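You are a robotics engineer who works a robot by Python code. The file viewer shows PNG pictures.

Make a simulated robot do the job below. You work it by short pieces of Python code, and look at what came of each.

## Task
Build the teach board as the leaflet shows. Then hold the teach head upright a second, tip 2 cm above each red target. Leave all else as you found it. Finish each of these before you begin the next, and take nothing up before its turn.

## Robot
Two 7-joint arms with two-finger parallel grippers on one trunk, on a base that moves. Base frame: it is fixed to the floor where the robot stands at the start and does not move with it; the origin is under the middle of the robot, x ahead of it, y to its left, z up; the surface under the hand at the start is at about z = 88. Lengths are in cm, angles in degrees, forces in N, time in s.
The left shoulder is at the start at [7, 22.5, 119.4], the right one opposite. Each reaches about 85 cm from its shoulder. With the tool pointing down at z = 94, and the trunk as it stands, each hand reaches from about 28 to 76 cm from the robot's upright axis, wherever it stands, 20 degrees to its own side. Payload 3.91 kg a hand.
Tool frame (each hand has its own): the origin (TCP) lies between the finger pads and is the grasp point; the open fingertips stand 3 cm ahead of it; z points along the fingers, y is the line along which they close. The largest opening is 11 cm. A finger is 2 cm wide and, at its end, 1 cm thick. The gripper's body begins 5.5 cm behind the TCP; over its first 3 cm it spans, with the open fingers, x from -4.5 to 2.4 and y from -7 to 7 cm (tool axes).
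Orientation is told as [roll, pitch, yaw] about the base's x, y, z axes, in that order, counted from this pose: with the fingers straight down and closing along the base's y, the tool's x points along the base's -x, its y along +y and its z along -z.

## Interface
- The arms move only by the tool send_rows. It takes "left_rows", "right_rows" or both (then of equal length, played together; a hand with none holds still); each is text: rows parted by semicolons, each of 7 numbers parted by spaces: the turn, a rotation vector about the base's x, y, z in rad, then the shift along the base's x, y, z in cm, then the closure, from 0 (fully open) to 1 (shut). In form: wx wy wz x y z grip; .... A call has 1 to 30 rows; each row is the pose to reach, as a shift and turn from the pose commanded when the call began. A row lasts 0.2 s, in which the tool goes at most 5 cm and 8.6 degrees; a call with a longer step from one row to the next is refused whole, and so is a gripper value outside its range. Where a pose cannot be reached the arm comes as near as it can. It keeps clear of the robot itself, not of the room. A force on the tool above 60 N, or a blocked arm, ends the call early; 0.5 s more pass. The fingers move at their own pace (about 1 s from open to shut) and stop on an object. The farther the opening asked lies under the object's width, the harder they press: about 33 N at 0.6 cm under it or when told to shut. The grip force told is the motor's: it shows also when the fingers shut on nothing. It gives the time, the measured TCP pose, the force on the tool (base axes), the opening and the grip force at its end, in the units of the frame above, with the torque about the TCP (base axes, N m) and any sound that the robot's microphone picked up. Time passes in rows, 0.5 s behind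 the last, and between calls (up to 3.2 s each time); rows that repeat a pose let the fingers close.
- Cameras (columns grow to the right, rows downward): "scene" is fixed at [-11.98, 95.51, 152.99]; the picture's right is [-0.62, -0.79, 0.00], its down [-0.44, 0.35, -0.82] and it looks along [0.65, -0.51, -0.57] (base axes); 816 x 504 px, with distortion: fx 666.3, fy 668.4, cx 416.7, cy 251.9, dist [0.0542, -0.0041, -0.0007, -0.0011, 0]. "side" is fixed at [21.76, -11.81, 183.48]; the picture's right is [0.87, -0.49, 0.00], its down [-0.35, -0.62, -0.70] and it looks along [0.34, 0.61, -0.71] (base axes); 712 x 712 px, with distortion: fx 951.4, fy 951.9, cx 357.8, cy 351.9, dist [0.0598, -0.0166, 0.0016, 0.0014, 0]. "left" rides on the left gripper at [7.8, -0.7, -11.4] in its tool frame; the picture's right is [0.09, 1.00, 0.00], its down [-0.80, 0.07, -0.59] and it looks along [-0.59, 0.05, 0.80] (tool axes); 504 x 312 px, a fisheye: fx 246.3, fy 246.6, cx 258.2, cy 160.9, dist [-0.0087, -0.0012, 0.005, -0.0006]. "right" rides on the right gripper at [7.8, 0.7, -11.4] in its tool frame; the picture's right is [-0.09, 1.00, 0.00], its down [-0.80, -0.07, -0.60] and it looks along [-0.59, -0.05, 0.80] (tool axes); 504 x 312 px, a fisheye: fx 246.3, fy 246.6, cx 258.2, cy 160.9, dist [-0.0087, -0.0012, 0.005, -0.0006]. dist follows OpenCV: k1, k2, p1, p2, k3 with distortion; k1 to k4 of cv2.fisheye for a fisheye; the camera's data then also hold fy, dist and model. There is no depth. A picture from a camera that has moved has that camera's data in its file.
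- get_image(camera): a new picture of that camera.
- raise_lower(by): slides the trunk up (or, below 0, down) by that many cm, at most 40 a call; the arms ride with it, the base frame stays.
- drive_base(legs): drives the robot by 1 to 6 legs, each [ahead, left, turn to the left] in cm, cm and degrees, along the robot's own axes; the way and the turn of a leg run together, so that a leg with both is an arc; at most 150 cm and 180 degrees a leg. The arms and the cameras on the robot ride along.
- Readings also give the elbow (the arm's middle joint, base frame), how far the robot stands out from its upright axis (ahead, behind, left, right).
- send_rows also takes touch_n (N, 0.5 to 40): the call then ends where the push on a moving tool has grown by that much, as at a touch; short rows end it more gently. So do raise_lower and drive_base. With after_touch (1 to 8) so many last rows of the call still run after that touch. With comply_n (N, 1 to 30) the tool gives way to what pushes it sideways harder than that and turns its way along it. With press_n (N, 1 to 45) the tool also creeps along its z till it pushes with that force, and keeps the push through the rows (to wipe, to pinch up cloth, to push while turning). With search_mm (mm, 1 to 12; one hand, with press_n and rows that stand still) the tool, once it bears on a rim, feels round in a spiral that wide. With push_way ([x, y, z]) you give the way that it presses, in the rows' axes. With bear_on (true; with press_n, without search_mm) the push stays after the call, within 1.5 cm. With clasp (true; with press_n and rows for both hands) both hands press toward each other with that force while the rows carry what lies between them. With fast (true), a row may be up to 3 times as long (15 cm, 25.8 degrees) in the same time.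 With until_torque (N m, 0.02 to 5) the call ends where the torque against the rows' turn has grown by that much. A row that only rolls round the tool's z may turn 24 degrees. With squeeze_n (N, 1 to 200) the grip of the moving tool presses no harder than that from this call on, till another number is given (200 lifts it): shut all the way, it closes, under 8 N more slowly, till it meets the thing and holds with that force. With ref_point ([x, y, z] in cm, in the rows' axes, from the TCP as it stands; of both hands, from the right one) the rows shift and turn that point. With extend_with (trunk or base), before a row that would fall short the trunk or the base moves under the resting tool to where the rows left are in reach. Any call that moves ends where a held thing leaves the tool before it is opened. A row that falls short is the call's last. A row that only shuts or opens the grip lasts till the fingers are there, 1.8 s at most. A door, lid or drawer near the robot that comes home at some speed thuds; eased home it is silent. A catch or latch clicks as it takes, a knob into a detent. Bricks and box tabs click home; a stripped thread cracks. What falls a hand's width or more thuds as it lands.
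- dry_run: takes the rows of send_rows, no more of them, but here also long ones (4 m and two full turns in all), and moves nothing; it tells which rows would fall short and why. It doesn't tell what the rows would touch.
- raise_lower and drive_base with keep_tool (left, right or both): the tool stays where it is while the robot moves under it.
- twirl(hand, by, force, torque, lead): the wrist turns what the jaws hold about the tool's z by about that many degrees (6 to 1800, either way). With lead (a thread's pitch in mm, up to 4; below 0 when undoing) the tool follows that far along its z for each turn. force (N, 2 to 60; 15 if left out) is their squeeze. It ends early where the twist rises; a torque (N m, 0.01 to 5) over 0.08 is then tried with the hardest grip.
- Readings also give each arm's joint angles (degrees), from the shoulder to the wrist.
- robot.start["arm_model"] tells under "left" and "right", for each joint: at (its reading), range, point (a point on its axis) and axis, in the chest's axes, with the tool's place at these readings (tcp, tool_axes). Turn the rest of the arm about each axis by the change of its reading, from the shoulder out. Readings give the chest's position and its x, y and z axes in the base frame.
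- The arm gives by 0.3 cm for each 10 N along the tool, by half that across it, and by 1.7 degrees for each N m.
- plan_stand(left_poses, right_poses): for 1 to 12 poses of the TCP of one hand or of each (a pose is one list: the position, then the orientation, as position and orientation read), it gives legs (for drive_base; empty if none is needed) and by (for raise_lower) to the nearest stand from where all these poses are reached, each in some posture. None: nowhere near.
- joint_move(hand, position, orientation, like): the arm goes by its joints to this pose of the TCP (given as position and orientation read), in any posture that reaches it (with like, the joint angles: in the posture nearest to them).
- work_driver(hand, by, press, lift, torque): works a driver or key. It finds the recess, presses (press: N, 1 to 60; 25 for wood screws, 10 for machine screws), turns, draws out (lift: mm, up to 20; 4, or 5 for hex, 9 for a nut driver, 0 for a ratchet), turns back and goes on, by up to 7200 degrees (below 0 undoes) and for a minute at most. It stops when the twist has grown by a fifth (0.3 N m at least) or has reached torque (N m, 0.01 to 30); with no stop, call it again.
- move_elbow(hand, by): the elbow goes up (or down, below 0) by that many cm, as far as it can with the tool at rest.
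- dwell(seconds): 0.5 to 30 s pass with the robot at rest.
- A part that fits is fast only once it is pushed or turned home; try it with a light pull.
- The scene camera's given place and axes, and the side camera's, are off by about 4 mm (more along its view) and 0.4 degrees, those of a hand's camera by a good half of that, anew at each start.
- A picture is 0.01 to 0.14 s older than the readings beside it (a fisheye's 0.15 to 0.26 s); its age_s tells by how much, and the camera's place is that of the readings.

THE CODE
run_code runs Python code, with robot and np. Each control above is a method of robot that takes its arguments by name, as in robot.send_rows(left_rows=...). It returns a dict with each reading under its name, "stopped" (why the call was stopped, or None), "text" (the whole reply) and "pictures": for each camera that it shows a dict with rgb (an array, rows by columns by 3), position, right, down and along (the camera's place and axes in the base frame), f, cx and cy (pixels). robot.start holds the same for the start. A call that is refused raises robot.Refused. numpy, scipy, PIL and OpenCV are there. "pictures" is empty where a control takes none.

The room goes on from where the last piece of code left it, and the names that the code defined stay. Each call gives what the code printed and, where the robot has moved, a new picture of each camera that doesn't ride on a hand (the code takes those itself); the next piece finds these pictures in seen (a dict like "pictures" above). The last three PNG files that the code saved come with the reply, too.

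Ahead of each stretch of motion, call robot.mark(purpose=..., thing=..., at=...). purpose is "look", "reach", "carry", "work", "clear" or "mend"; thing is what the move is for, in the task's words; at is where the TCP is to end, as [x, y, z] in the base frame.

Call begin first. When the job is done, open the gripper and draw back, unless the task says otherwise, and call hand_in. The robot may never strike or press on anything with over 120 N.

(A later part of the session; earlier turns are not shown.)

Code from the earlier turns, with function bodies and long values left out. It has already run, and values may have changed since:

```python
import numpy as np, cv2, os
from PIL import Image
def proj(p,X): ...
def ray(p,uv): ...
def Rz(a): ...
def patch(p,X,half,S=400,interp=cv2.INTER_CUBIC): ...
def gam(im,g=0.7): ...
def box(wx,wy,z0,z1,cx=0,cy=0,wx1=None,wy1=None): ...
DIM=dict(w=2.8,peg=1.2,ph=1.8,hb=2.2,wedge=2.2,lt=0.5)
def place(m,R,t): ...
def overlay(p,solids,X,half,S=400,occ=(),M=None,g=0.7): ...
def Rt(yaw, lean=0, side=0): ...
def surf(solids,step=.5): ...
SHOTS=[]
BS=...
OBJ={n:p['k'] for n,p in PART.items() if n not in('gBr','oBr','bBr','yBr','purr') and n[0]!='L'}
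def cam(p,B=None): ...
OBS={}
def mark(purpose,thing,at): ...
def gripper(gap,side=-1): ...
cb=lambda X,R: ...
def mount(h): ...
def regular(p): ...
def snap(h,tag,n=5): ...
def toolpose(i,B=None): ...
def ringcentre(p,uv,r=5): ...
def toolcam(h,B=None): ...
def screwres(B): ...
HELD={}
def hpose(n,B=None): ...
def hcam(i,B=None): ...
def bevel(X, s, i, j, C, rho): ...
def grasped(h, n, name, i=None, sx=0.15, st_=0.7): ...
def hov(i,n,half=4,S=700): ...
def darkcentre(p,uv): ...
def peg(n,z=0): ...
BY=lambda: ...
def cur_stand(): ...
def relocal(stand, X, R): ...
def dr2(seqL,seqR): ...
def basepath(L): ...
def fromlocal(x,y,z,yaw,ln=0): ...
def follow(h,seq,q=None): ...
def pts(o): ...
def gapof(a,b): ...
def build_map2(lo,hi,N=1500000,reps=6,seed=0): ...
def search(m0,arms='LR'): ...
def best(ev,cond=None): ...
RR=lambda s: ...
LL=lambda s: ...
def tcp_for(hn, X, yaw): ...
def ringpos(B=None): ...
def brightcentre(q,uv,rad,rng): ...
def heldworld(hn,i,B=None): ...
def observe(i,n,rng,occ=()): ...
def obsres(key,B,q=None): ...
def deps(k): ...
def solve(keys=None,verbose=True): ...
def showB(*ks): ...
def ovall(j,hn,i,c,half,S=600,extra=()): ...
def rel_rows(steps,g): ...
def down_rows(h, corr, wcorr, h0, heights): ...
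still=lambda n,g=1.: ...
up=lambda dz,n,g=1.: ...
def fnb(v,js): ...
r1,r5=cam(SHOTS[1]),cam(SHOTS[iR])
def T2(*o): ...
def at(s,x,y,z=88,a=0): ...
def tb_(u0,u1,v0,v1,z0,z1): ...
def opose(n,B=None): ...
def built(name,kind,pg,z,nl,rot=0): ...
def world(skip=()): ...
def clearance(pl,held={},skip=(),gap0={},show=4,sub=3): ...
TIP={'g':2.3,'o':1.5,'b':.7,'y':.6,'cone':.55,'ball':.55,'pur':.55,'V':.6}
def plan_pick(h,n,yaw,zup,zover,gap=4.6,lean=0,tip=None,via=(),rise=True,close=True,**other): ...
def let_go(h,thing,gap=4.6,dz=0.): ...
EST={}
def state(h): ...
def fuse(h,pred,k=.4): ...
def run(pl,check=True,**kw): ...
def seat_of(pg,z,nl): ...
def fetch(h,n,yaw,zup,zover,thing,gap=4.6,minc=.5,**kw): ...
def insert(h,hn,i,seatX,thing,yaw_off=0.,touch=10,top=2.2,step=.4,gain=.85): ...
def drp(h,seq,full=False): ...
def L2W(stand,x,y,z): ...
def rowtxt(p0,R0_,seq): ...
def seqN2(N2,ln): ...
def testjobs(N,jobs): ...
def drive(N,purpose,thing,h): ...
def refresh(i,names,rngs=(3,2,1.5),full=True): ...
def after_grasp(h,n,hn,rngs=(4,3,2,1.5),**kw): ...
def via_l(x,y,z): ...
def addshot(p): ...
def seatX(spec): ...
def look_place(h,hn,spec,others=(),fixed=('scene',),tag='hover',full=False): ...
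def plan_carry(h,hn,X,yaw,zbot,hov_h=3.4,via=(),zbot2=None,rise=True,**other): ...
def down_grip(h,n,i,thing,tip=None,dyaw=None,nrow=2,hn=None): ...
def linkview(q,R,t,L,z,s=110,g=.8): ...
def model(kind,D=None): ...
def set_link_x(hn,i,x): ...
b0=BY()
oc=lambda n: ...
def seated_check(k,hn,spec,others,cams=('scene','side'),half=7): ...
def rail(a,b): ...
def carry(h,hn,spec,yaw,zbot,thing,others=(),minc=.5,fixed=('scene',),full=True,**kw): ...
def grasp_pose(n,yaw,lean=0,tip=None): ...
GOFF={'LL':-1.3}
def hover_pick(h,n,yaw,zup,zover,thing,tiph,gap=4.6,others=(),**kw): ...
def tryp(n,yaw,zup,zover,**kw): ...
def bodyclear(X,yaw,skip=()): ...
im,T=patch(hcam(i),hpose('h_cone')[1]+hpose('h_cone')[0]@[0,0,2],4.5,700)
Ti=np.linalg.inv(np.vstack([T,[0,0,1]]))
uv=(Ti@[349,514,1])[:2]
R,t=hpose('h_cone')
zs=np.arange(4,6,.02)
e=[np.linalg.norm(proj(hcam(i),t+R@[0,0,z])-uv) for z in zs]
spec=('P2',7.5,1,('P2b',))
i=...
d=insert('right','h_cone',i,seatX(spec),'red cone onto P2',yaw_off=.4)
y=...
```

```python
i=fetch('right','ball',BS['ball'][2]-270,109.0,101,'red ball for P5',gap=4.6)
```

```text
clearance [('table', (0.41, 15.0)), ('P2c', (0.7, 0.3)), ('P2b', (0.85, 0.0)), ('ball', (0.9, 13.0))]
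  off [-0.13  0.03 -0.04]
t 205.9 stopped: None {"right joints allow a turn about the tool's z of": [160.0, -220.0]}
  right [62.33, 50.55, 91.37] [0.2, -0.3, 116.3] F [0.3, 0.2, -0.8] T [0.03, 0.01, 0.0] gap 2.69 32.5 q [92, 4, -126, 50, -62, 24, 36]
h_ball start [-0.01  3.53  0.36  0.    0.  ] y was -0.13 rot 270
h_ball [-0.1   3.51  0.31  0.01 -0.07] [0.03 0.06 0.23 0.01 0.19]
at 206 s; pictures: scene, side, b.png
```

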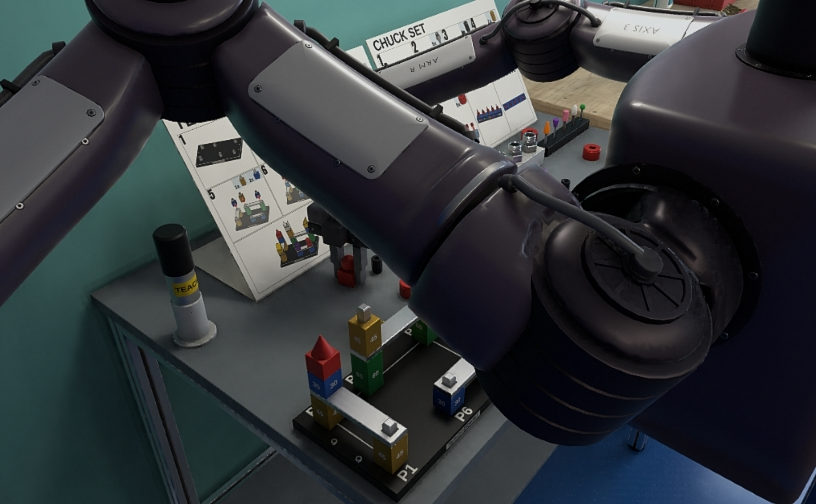

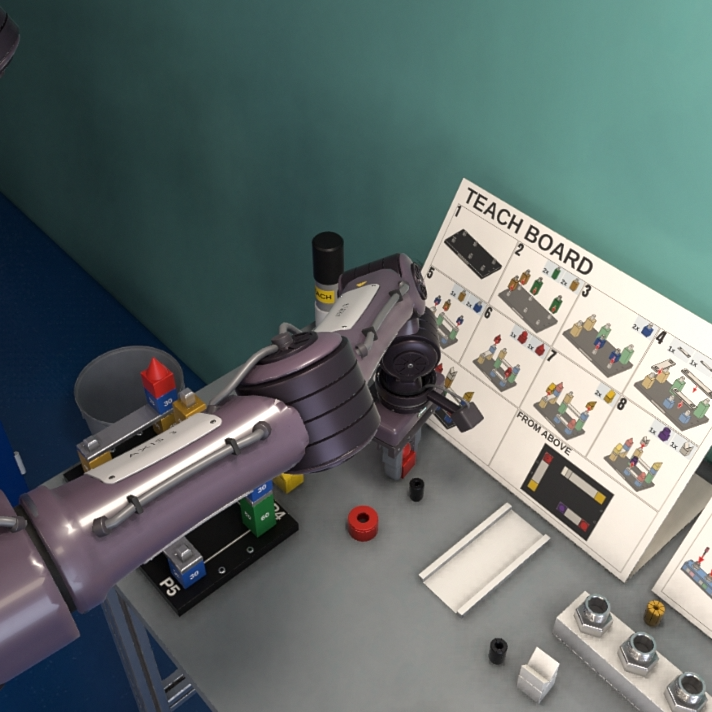

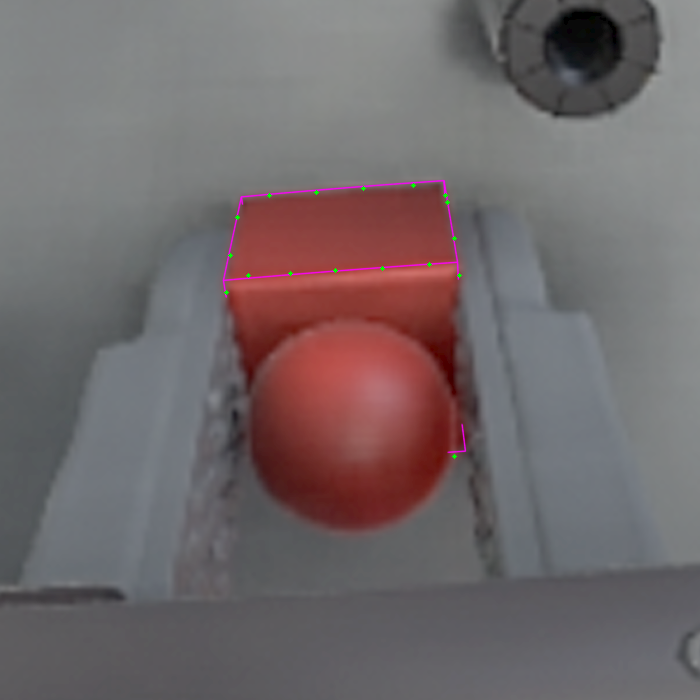

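```python
R,t=hpose('h_ball');q=hcam(i);im,T=patch(q,t+R@[0,0,2],4.5,700);Ti=np.linalg.inv(np.vstack([T,[0,0,1]]));uv=(Ti@[352,425.5,1])[:2]
zs=np.arange(2,6,.02);e=[np.linalg.norm(proj(q,t+R@[0,0,z])-uv) for z in zs];zc=zs[np.argmin(e)];C=t+R@[0,0,zc]
r1=ray(q,(Ti@[352,321,1])[:2]);r2=ray(q,(Ti@[352,530,1])[:2]);ang=np.arccos(r1@r2/np.linalg.norm(r1)/np.linalg.norm(r2))/2;print('ball centre',zc,min(e),'radius',np.sin(ang)*np.linalg.norm(C-q['position']))
spec=('P5',3,1,('P5a',))
i=carry('right','h_ball',spec,b0-270,102.8,'red ball onto P5',others=('P5a','P4a','P4b','P3a','LSb','LLb'),fixed=(),hov_h=2.6)
```

```text
Traceback (most recent call last):
  File "code115", line 3, in <module>
    r1=ray(q,(Ti@[352,321,1])[:2]);r2=ray(q,(Ti@[352,530,1])[:2]);ang=np.arccos(r1@r2/np.linalg.norm(r1)/np.linalg.norm(r2))/2;print('ball centre',zc,min(e),'radius',np.sin(ang)*np.linalg.norm(C-q['position']))
                                                                                ~~^~~
ValueError: matmul: Input operand 1 has a mismatch in its core dimension 0, with gufunc signature (n?,k),(k,m?)->(n?,m?) (size 1 is different from 3)
at 206 s; pictures: none, as the robot has not moved
```

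```python
r1=r1.ravel();r2=r2.ravel();ang=np.arccos(r1@r2/np.linalg.norm(r1)/np.linalg.norm(r2))/2;print('ball centre',zc,min(e),'radius',np.sin(ang)*np.linalg.norm(C-q['position']))
spec=('P5',3,1,('P5a',))
i=carry('right','h_ball',spec,b0-270,102.8,'red ball onto P5',others=('P5a','P4a','P4b','P3a','LSb','LLb'),fixed=(),hov_h=2.6)
```

```text
ball centre 3.6600000000000015 0.5976567466009812 radius 1.2143560994061644
clearance [('table', (-0.12, 0.0)), ('P5a', (1.58, 14.0)), ('P4b', (1.87, 8.0)), ('collet0', (2.12, 0.7)), ('LSb', (2.58, 14.0)), ('leaflet', (4.36, 0.0)), ('pegP5', (4.58, 14.0))]
  off [0.01 0.05 0.17]
t 209.5 stopped: None {"right joints allow a turn about the tool's z of": [70.0, -290.0]}
  right [33.16, 48.29, 99.41] [0.0, -0.1, 102.6] F [0.2, 0.7, 0.6] T [0.02, 0.02, 0.03] gap 2.69 32.5 q [108, 22, -114, 128, -66, 3, 101]
rms 0.64 2381 screws 0.5
offset [0.025, 0.021, 2.759] yaw 0.14 tilt [-0.08  0.12] {'board': 8, 'rings': 4, 'h_ball': 14, 'P5a': 5, 'P4a': 19, 'P4b': 25, 'P3a': 2, 'LSb': 10, 'LLb': 16}
h_ball [-0.08  3.49  0.29  0.01 -0.09] [0.03 0.06 0.23 0.01 0.19]
shot75 [-0.08 -0.04  0.    0.01  0.01 -0.  ] [0.03 0.03 0.04 0.08 0.08 0.07]
P5a [-0.04 -0.02 -0.16 -0.  ] [0.01 0.01 0.36 0.02]
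P4a [ 0.01  0.03  0.22 -0.02] [0.01 0.01 0.23 0.01]
P4b [ 0.03  0.    0.5  -0.  ] [0.02 0.02 0.63 0.02]
P3a [ 0.05  0.03  0.12 -0.  ] [0.01 0.01 0.28 0.01]
LSb [-0.02 -0.06 -0.08  0.  ] [0.02 0.02 0.19 0.02]
LLb [ 0.03  0.05 -0.41 -0.  ] [0.01 0.02 0.1  0.02]
at 210 s; pictures: scene, side, a.png
```

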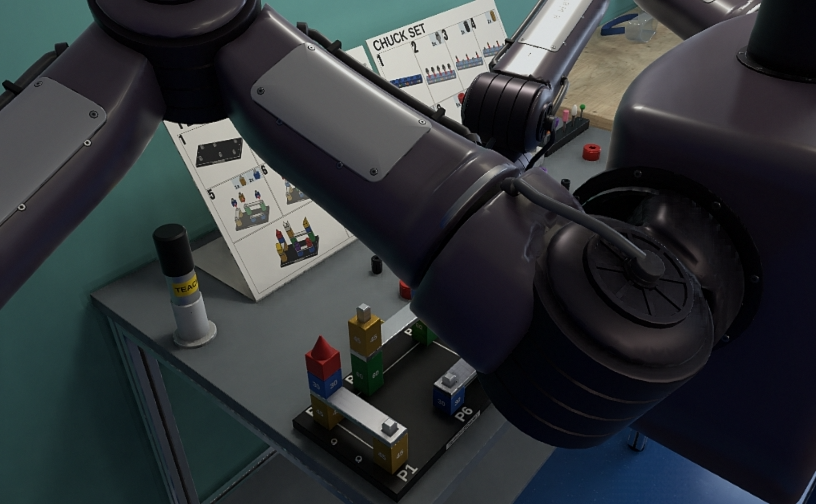

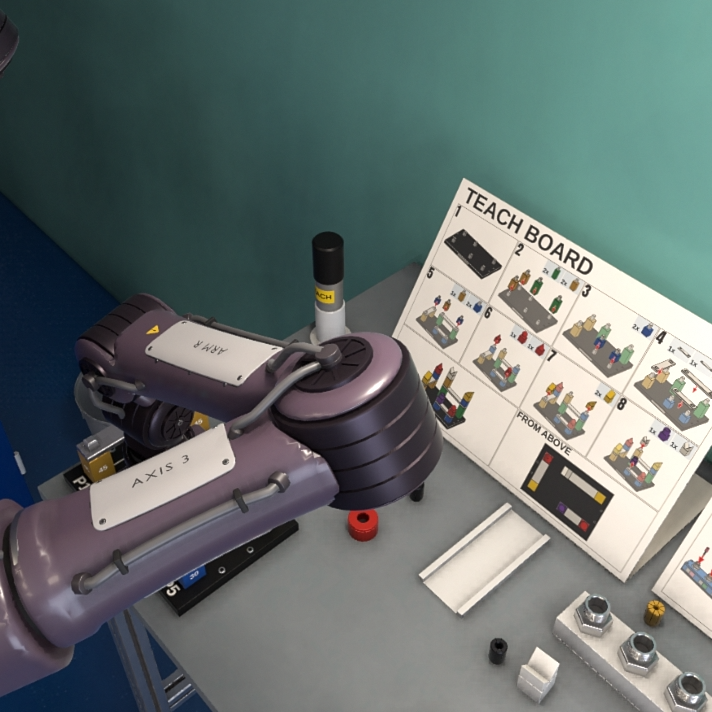

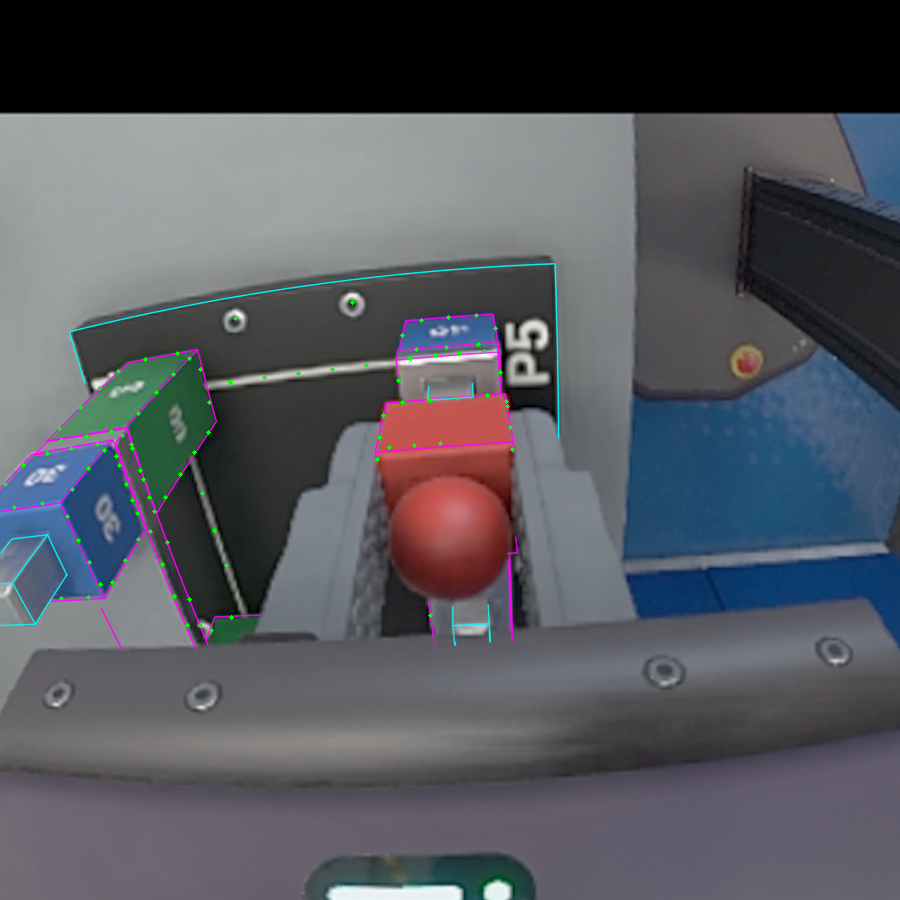

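```python
d=insert('right','h_ball',i,seatX(spec),'red ball onto P5',top=1.4)
if abs(d[2])<.22:
    built('P5b','ball','P5',3,1); let_go('right','red ball on P5',4.6)
    pl=tryp('yB',BS['yB'][2]-450,103.5,99,gap=4.6);print(bodyclear(pl['G'],BS['yB'][2]-450))
    for y in(-180,-270):print(y,bodyclear(grasp_pose('yA',BS['yA'][2]+y),BS['yA'][2]+y))
```

```text
t 211.5 stopped in row 7 (right hand): F [-0.6, -0.3, 0.6] T [0.02, 0.04, -0.02] gap 2.69 {}
from seat [-0.    0.08  0.14]
t 212.3 stopped: None {'left_mean force': [0.33, 0.01, 0.12], 'right_mean force': [-0.04, -0.35, 0.38], "right joints allow a turn about the tool's z of": [70.0, -280.0]}
  right [33.13, 48.33, 96.76] [-0.2, -0.3, 102.1] F [-0.1, 0.3, 0.6] T [0.02, -0.03, -0.01] gap 4.58 0.1 q [104, 21, -117, 126, -65, -2, 100]
clearance [('table', (0.46, 14.0)), ('P5b', (0.87, 0.0)), ('LSb', (0.89, 0.3)), ('yB', (0.9, 14.0)), ('P5a', (1.34, 0.0)), ('pegP5', (2.54, 0.0)), ('ring0', (2.78, 12.3))]
15 every row is in reach
[(1.88, 'yB'), (3.86, 'fixture'), (4.22, 'V')]
-180 [(-1.31, 'P4b'), (-0.16, 'P4a'), (0.82, 'LLb')]
-270 [(0.97, 'LLb'), (1.04, 'P3b'), (1.17, 'P4b')]
at 212 s; pictures: scene, side
```

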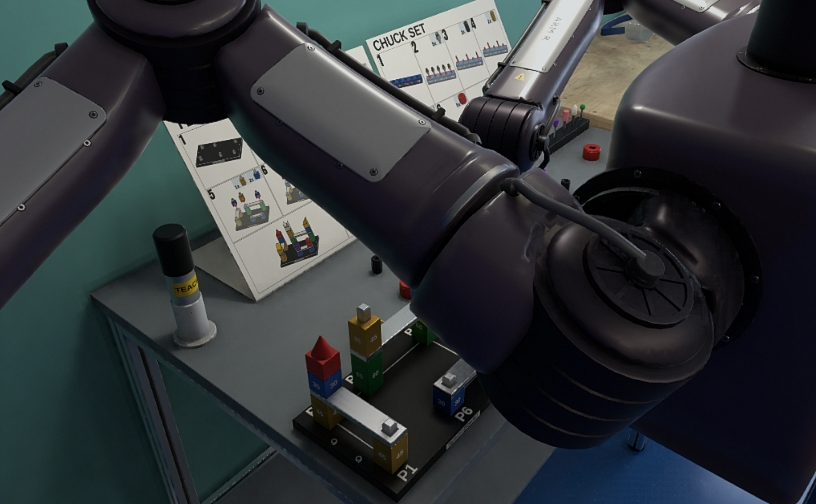

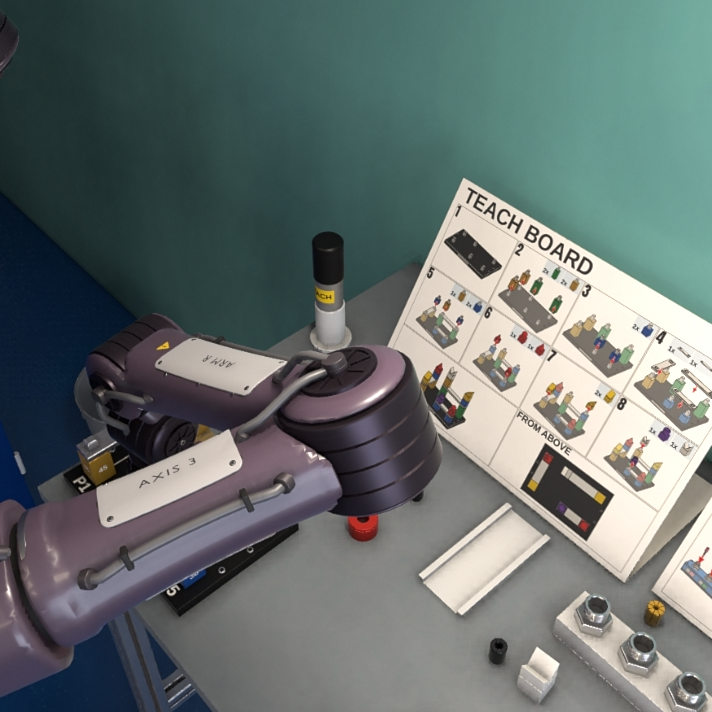

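```python
i=fetch('right','yB',BS['yB'][2]-450,103.5,99,'yellow wedge for P4',gap=4.6)
print(HELD['h_yB'])
```

```text
clearance [('table', (0.46, 14.0)), ('P5b', (0.87, 0.0)), ('LSb', (0.89, 0.3)), ('yB', (0.9, 14.0))]
  off [-0.01  0.03  0.14]
t 217.2 stopped: None {"right joints allow a turn about the tool's z of": [150.0, -200.0]}
  right [46.39, 19.48, 91.6] [0.0, -0.1, 109.7] F [-0.5, -0.5, 0.0] T [-0.01, -0.03, -0.04] gap 2.69 33.0 q [103, 73, -127, 109, -66, -4, 25]
h_yB start [-0.    3.74  0.12  0.    0.  ] y was 0.04 rot 450
h_yB [-0.24  3.55  0.53 -0.01  0.01] [0.03 0.04 0.23 0.01 0.19]
('right', 'y', 450)
at 217 s; pictures: scene, side, b.png
```

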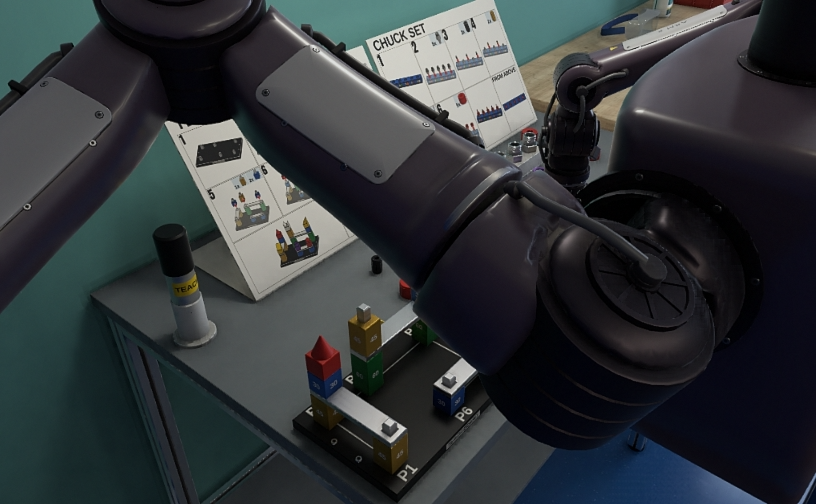

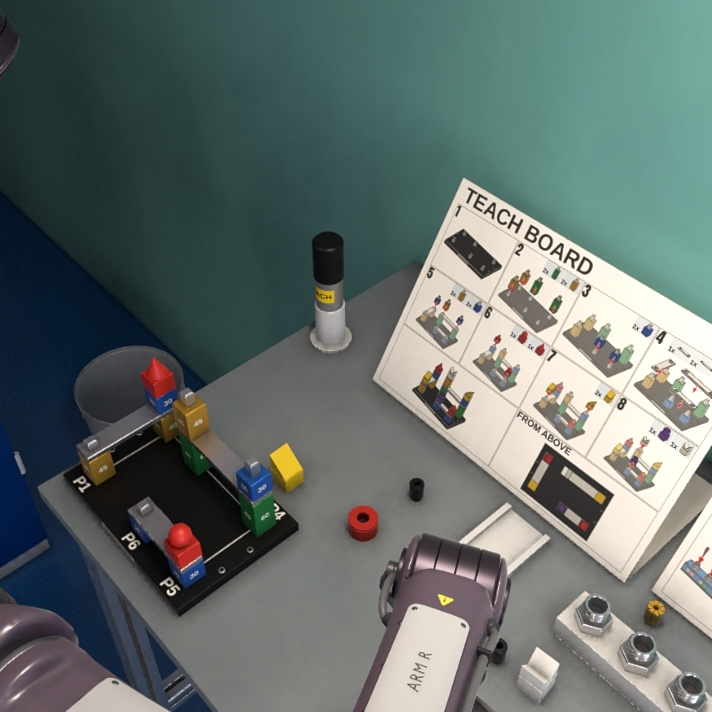

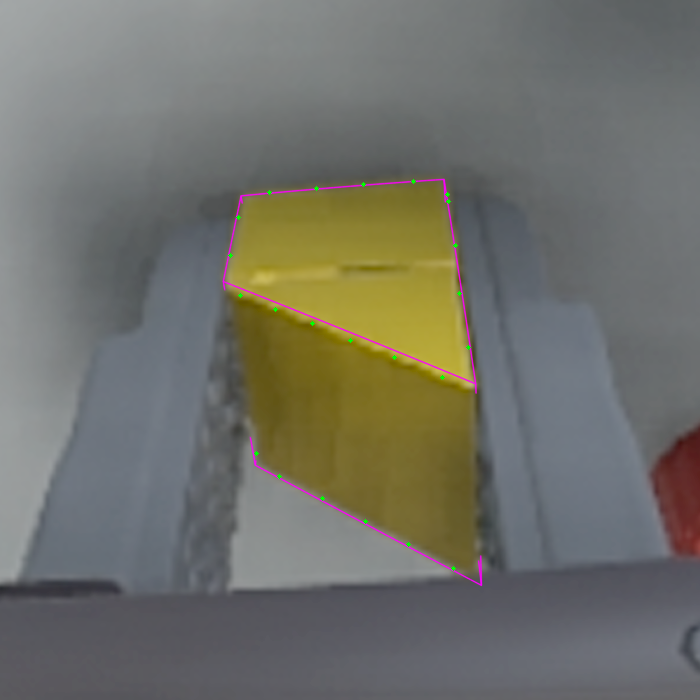

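```python
spec=('P4',9,1,('P4b',))
i=carry('right','h_yB',spec,b0-180,96.5,'yellow wedge onto P4',others=('P4b','P4a','P3a','P3b','LLb'),fixed=(),hov_h=3.2,zbot2=104.5)
R,t=heldworld('h_yB',i);print('high edge toward (board frame)',np.round(opose('board')[0].T@R[:,0],2))
```

```text
clearance [('table', (-0.01, 0.0)), ('P4b', (1.4, 16.0)), ('ring0', (3.32, 0.0)), ('fixture', (3.95, 0.0)), ('V', (4.98, 4.0)), ('P4a', (5.2, 16.0)), ('collet1', (6.15, 0.0))]
  off [0.03 0.01 0.01]
t 221.5 stopped: None {"right joints allow a turn about the tool's z of": [180.0, -180.0]}
  right [43.24, 50.58, 105.88] [0.0, -0.6, -167.4] F [0.3, 0.8, -0.5] T [-0.02, -0.01, 0.01] gap 2.69 32.9 q [117, 22, -114, 110, -68, 19, -5]
rms 0.65 2503 screws 0.5
offset [0.057, 0.081, 3.137] yaw 0.18 tilt [-0.21 -0.06] {'h_yB': 23, 'P4b': 11, 'P4a': 7, 'P3a': 10, 'P3b': 17, 'LLb': 31}
h_yB [-0.2   3.54  0.82 -0.01  0.07] [0.03 0.04 0.21 0.01 0.18]
shot77 [-0.02  0.1  -0.06  0.   -0.01 -0.05] [0.03 0.03 0.04 0.09 0.09 0.07]
P4b [ 0.03 -0.01  0.41 -0.  ] [0.02 0.02 0.56 0.02]
P4a [ 0.01  0.03  0.21 -0.02] [0.01 0.01 0.23 0.01]
P3a [ 0.05  0.03  0.09 -0.  ] [0.01 0.01 0.28 0.01]
P3b [-0.02  0.    0.43 -0.01] [0.02 0.02 0.44 0.02]
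LLb [ 0.02  0.04 -0.35 -0.  ] [0.01 0.02 0.09 0.02]
high edge toward (board frame) [ 0. -1. -0.]
at 222 s; pictures: scene, side, a.png
```

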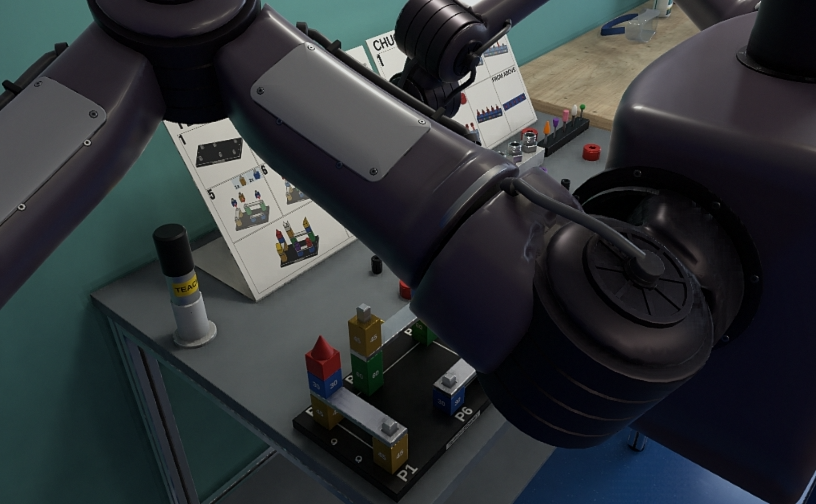

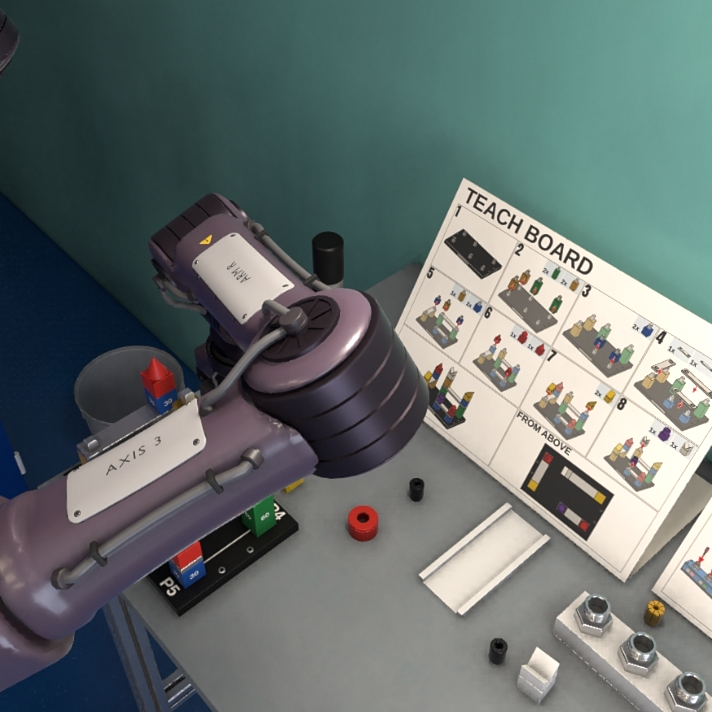

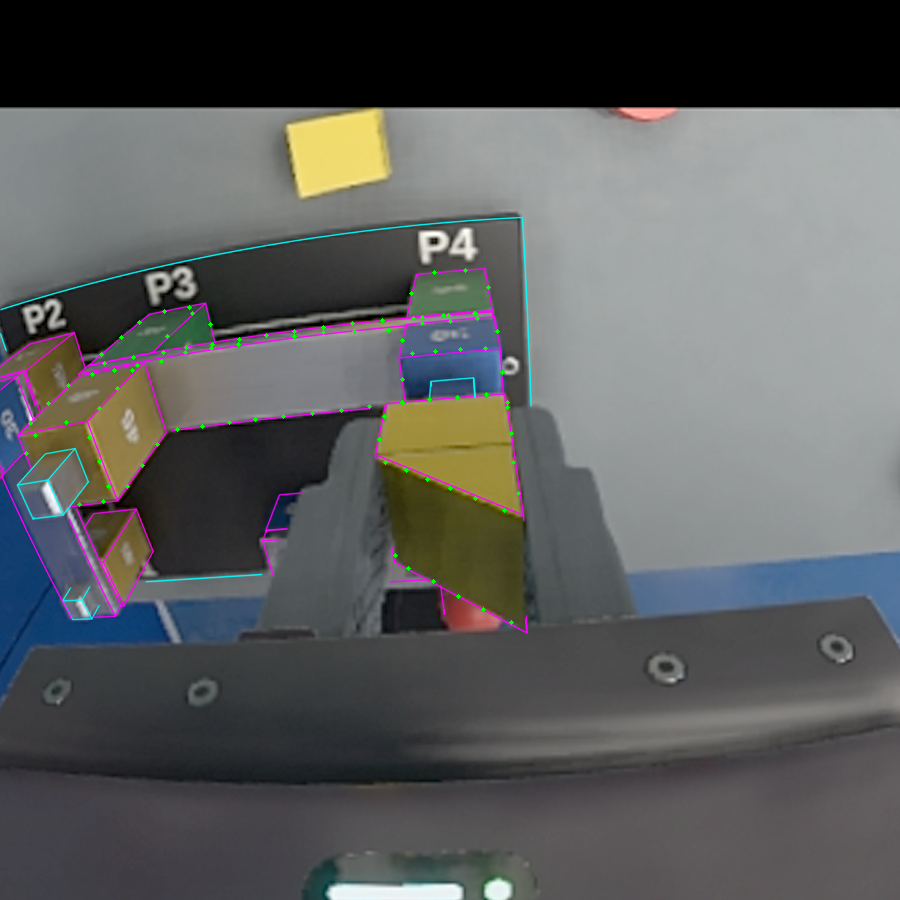

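```python
d=insert('right','h_yB',i,seatX(spec),'yellow wedge onto P4')
if abs(d[2])<.22:
    built('P4c','y','P4',9,1,-90); let_go('right','yellow wedge on P4',4.6)
    pl=tryp('yA',BS['yA'][2]-270,109.0,108.5,gap=4.6);print(bodyclear(pl['G'],BS['yA'][2]-270))
    s,_=state('right');print(s)
```

```text
t 224.0 stopped in row 8 (right hand): F [1.4, 0.9, 2.3] T [0.02, -0.06, 0.01] gap 2.69 {}
from seat [-0.07 -0.04  0.32]
at 224 s; pictures: scene, side
```

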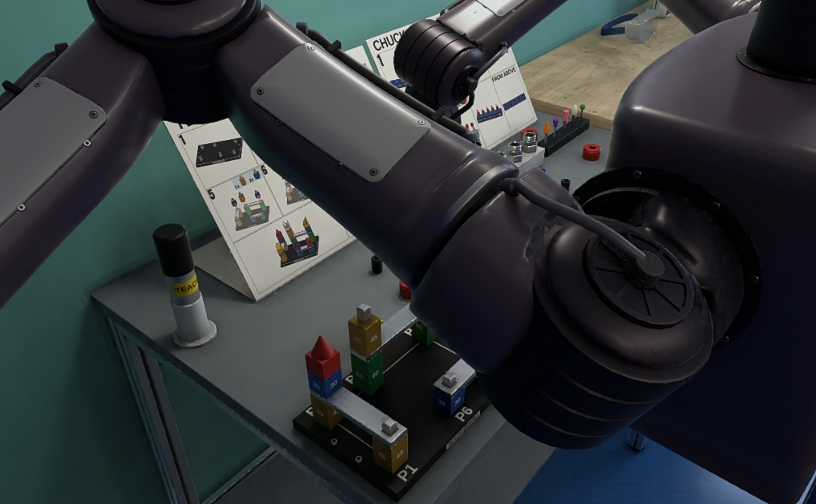

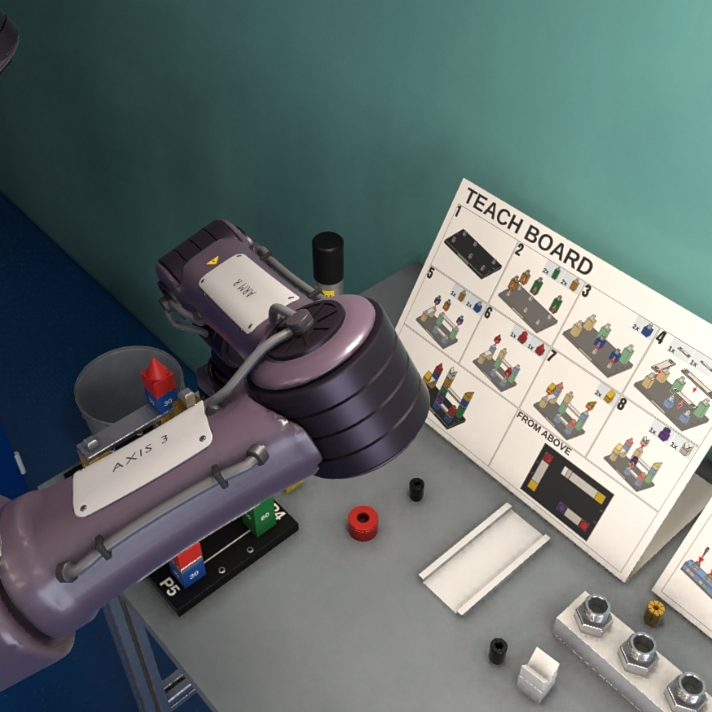

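```python
k=snap('right','yB seated');seated_check(k,'h_yB',spec,('P4b','P4a','P3a','P3b','LLb'),cams=('side',),half=5)
X=seatX(spec);im,T=patch(cam(SHOTS[k]),X+[0,0,0],4.5,900);Image.fromarray(gam(im,.7)).save('a.png')
Image.fromarray(overlay(cam(SHOTS[k]),place(model('y'),opose('board')[0]@Rz(-90),X)+place(model('b'),*opose('P4b')),X,4.5,900,g=.7)).save('b.png')
```

```text
offset [0.055 0.015 0.184] {'board': 6, 'P4b': 6, 'P4a': 10, 'P3a': 12, 'P3b': 20, 'LLb': 31}
shot78 [ 0.06  0.05 -0.12 -0.05  0.07 -0.02] [0.02 0.02 0.03 0.08 0.07 0.06]
at 224 s; pictures: a.png, b.png
```

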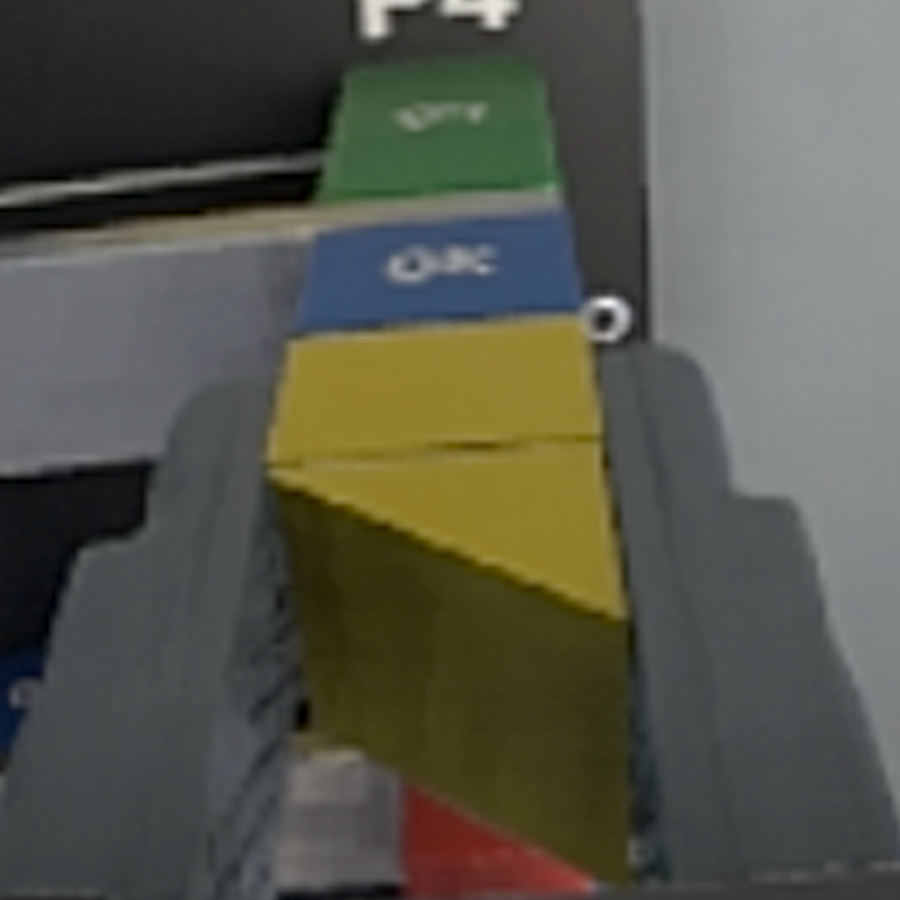

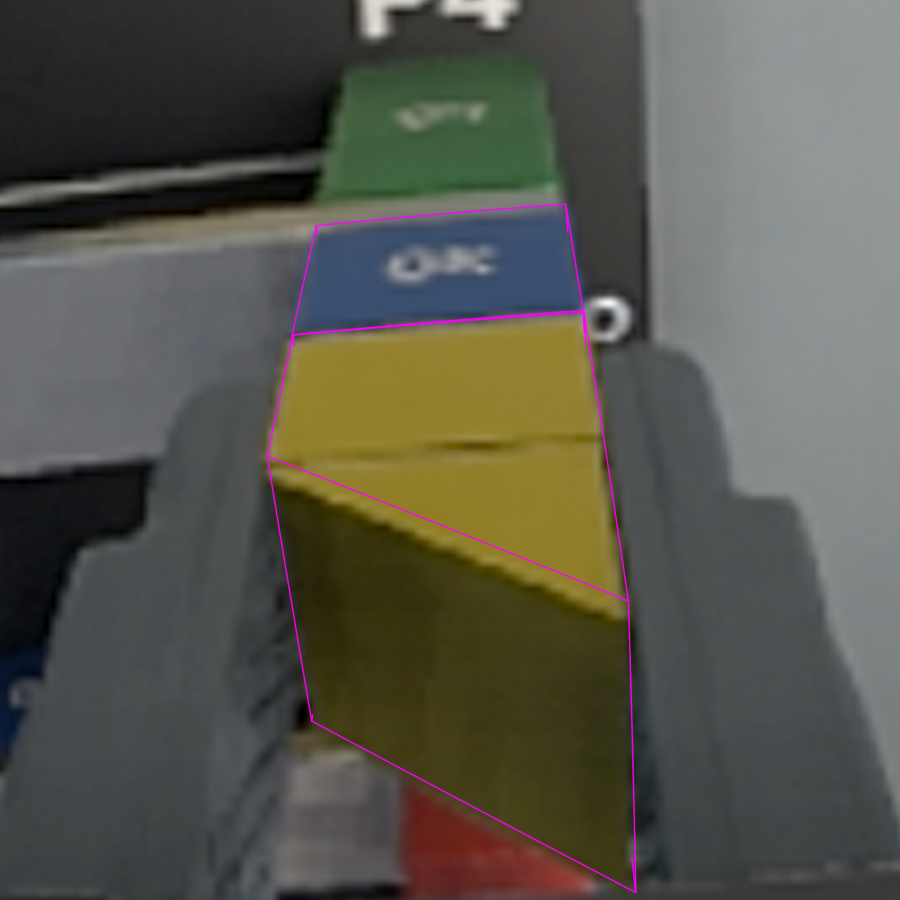

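```python
EST['right']=toolpose(k)[0];DIM['wedge']=2.75
for key in [key for key in OBS if key[1] in('h_yB',)]:OBS.pop(key)
built('P4c','y','P4',9,1,-90); let_go('right','yellow wedge on P4',4.6)
GSH={}
def grasp_pose(n,yaw,lean=0,tip=None):
    R,t=opose(n);tip=TIP[OBJ[n]] if tip is None else tip;Rm=Rt(yaw,lean);t=t+R[:,0]*GOFF.get(n,0)+GSH.get(n,0)
    return t+[0,0,tip+np.sin(np.radians(abs(lean)))]-3*Rm[:,2]+(Rz(yaw)@[1.3*np.sin(np.radians(lean)),0,0])
GSH['yA']=Rz(b0)@[.3,0,0]
pl=tryp('yA',BS['yA'][2]-270,109.3,109.0,gap=4.6);print(bodyclear(pl['G'],BS['yA'][2]-270))
for z in np.arange(0,14,2):print(z,bodyclear(pl['G']+[0,0,z],BS['yA'][2]-270))
```

```text
t 224.8 stopped: None {'left_mean force': [-0.17, -0.21, -0.23], 'right_mean force': [0.27, 0.09, 0.93], "right joints allow a turn about the tool's z of": [180.0, -180.0]}
  right [43.16, 50.39, 102.9] [-0.1, -0.2, -167.3] F [0.0, -0.5, 0.0] T [-0.03, -0.01, 0.06] gap 4.58 0.1 q [114, 20, -117, 110, -66, 15, -4]
clearance [('table', (0.44, 11.0)), ('P4c', (0.58, 2.7)), ('yA', (0.89, 7.0)), ('P4b', (0.9, 0.0)), ('LLb', (1.82, 11.0)), ('P4a', (2.22, 11.0)), ('board', (2.79, 10.0))]
12 every row is in reach
[(1.28, 'LLb'), (1.34, 'P3b'), (1.46, 'P4b')]
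0 [(1.28, 'LLb'), (1.34, 'P3b'), (1.46, 'P4b')]
2 [(1.34, 'P3b'), (1.46, 'P4b'), (1.48, 'P4c')]
4 [(1.34, 'P3b'), (1.48, 'P4c'), (1.84, 'P4b')]
6 [(1.49, 'P4c'), (2.14, 'P3b'), (2.26, 'P4b')]
8 [(1.53, 'P4c'), (2.55, 'P3b'), (4.04, 'P4b')]
10 [(1.56, 'P4c'), (4.55, 'P3b'), (6.0, 'yA')]
12 [(2.05, 'P4c'), (6.55, 'P3b'), (7.42, 'yA')]
at 225 s; pictures: scene, side
```

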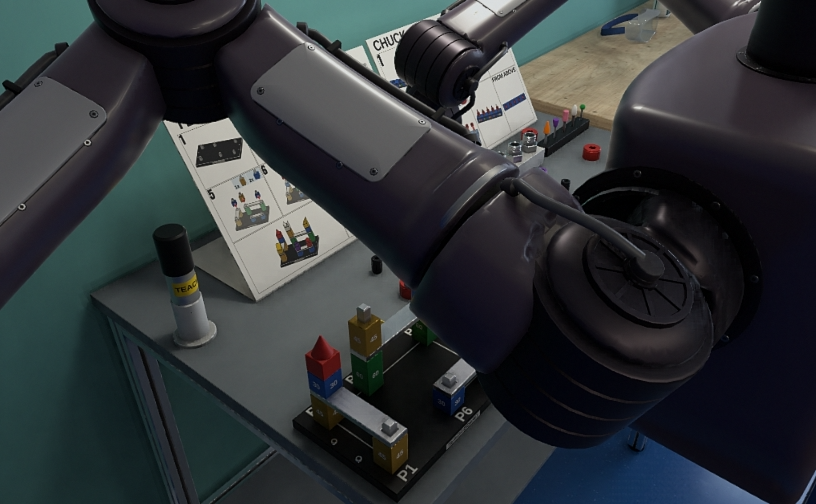

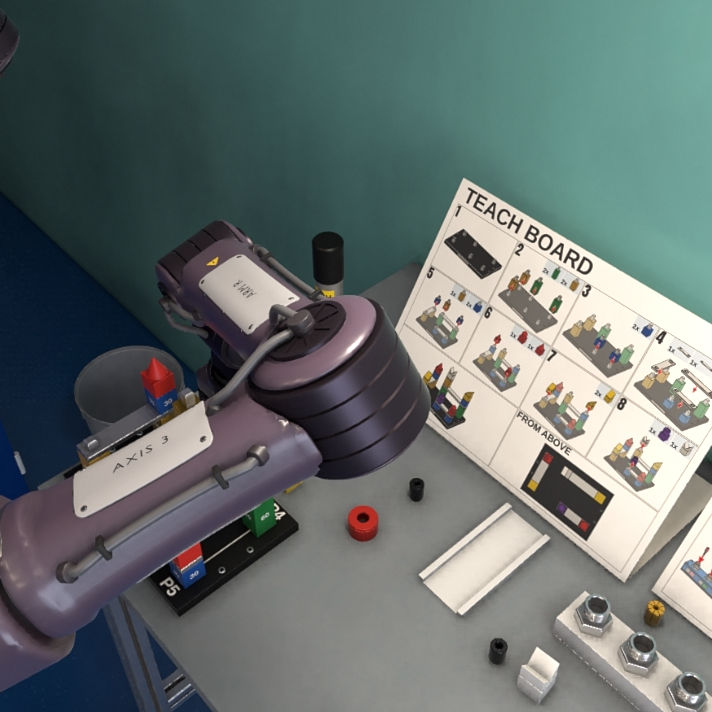

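```python
s,_=state('right');v1=s[:3]+Rz(b0)@[5.2,0,.5]
pl=tryp('yA',BS['yA'][2]-270,0,102.0,gap=4.6,rise=False,via=[v1]);print(np.round(pl['S']['right'][:,:3],1))
c=clearance(dict(pl,S={k:v[:-1] for k,v in pl['S'].items()}),show=0)
if c['P4c'][0]>.7:
    i=fetch('right','yA',BS['yA'][2]-270,0,102.0,'yellow wedge for P1',gap=4.6,rise=False,via=[v1]);print(HELD['h_yA'])
```

```text
clearance [('table', (0.44, 9.0)), ('yA', (0.89, 5.0)), ('P4b', (0.89, 1.3)), ('P4c', (0.89, 1.7)), ('LLb', (1.82, 9.0)), ('P4a', (2.22, 9.0)), ('board', (2.79, 8.0))]
10 every row is in reach
[[ 44.1  50.8 102.9]
 [ 46.3  51.3 103.1]
 [ 48.4  52.6 103. ]
 [ 49.3  55.4 100.7]
 [ 49.4  55.5  97.2]
 [ 49.4  55.5  95.4]
 [ 49.4  55.5  93.6]
 [ 49.4  55.5  92. ]
 [ 49.4  55.5  91.4]
 [ 49.4  55.5  91.4]]
clearance []
clearance [('table', (0.44, 9.0)), ('yA', (0.89, 5.0)), ('P4b', (0.89, 1.3)), ('P4c', (0.89, 1.7))]
  off [-0.01 -0.03  0.05]
t 227.8 stopped: None {"right joints allow a turn about the tool's z of": [200.0, -170.0]}
  right [49.35, 55.48, 91.49] [0.0, -0.6, -166.9] F [0.2, -0.4, 0.1] T [0.01, -0.01, 0.0] gap 2.69 32.8 q [99, 6, -125, 82, -57, 13, -14]
h_yA start [-0.27  3.61  0.55  0.    0.  ] y was -0.07 rot 270
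h_yA [-0.3   3.5   0.87  0.01 -0.04] [0.03 0.04 0.21 0.01 0.19]
('right', 'y', 270)
at 228 s; pictures: scene, side, b.png
```

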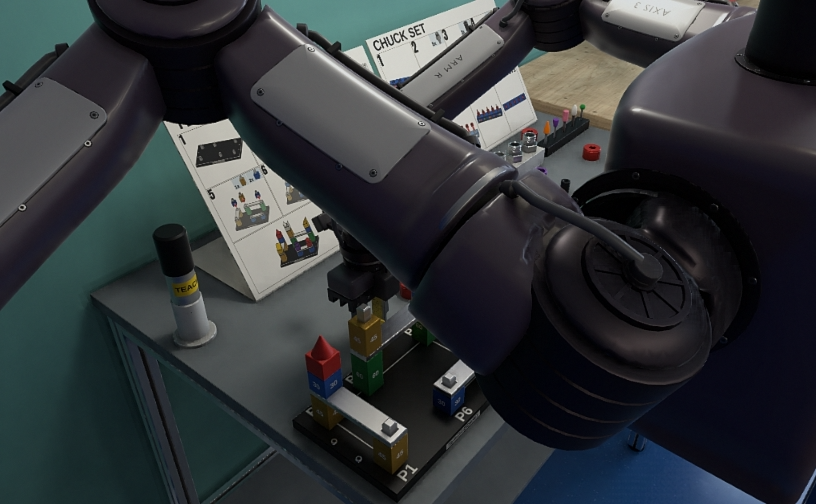

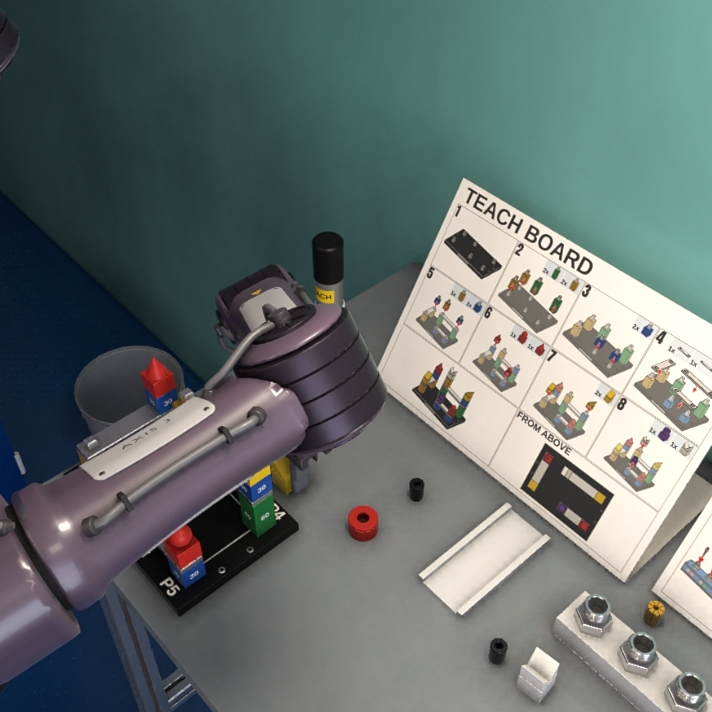

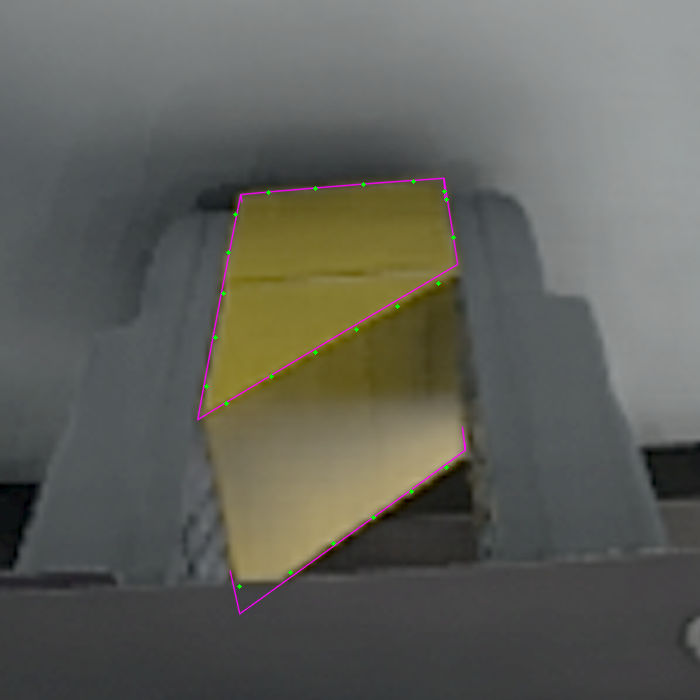

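```python
DIM['hb']=2.6;DIM['wedge']=2.55
for key in [key for key in OBS if key[1] in('h_cone','h_ball','cone','ball','yA','yB')]:OBS.pop(key)
for rg in(2,1.5,1.5):observe(i,'h_yA',rg);solve(['h_yA'],False)
showB('h_yA');Image.fromarray(hov(i,'h_yA',4.5)).save('b.png')
spec=('P1',4.5,1,('P1a',))
i=carry('right','h_yA',spec,b0-270,105.8,'yellow wedge onto P1',others=('P1a','P2a','P2b','P3a','P3b','LMb','P6a'),fixed=('scene',),hov_h=2.6,zbot2=102.5)
R,t=heldworld('h_yA',i);print('high edge toward (board frame)',np.round(opose('board')[0].T@R[:,0],2))
```

```text
h_yA [-0.31  3.54  0.85  0.01 -0.02] [0.02 0.04 0.21 0.01 0.18]
clearance [('table', (-0.09, 0.0)), ('P3b', (1.32, 13.0)), ('P4b', (1.47, 0.0)), ('P4c', (1.49, 2.0)), ('P1a', (1.58, 20.0)), ('LLb', (1.88, 0.0)), ('board', (2.09, 0.7))]
  off [-0.07 -0.17 -0.01]
t 232.3 stopped: None {"right joints allow a turn about the tool's z of": [70.0, -110.0]}
  right [29.09, 66.37, 100.73] [0.1, -0.3, 102.4] F [0.5, -1.1, -0.1] T [0.01, -0.01, 0.01] gap 2.69 32.9 q [107, -12, -106, 99, -67, 13, 110]
rms 0.66 2384 screws 0.48
offset [-0.036, -0.122, 2.62] yaw 0.16 tilt [0.06 0.54] {'board': 4, 'h_yA': 23, 'P1a': 6, 'P2a': 10, 'P2b': 11, 'P3a': 13, 'P3b': 26, 'LMb': 21}
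h_yA [-0.31  3.53  0.95  0.01 -0.05] [0.02 0.03 0.18 0.01 0.17]
shot81 [ 0.05  0.03  0.04  0.04 -0.01  0.23] [0.02 0.03 0.03 0.07 0.08 0.08]
P1a [-0.01 -0.04 -0.04  0.01] [0.01 0.01 0.45 0.02]
P2a [-0.01  0.01  0.02  0.  ] [0.01 0.01 0.39 0.02]
P2b [ 0.05 -0.03 -0.14  0.  ] [0.02 0.02 0.79 0.02]
P3a [ 0.04  0.02  0.23 -0.01] [0.01 0.01 0.27 0.01]
P3b [-0.04  0.01 -0.01 -0.03] [0.01 0.01 0.28 0.02]
LMb [ 0.    0.12 -0.18  0.01] [0.02 0.02 0.21 0.02]
P6a [-0.02 -0.02 -0.55  0.01] [0.02 0.02 0.84 0.02]
high edge toward (board frame) [ 1.  0. -0.]
at 232 s; pictures: scene, side, b.png, a.png
```

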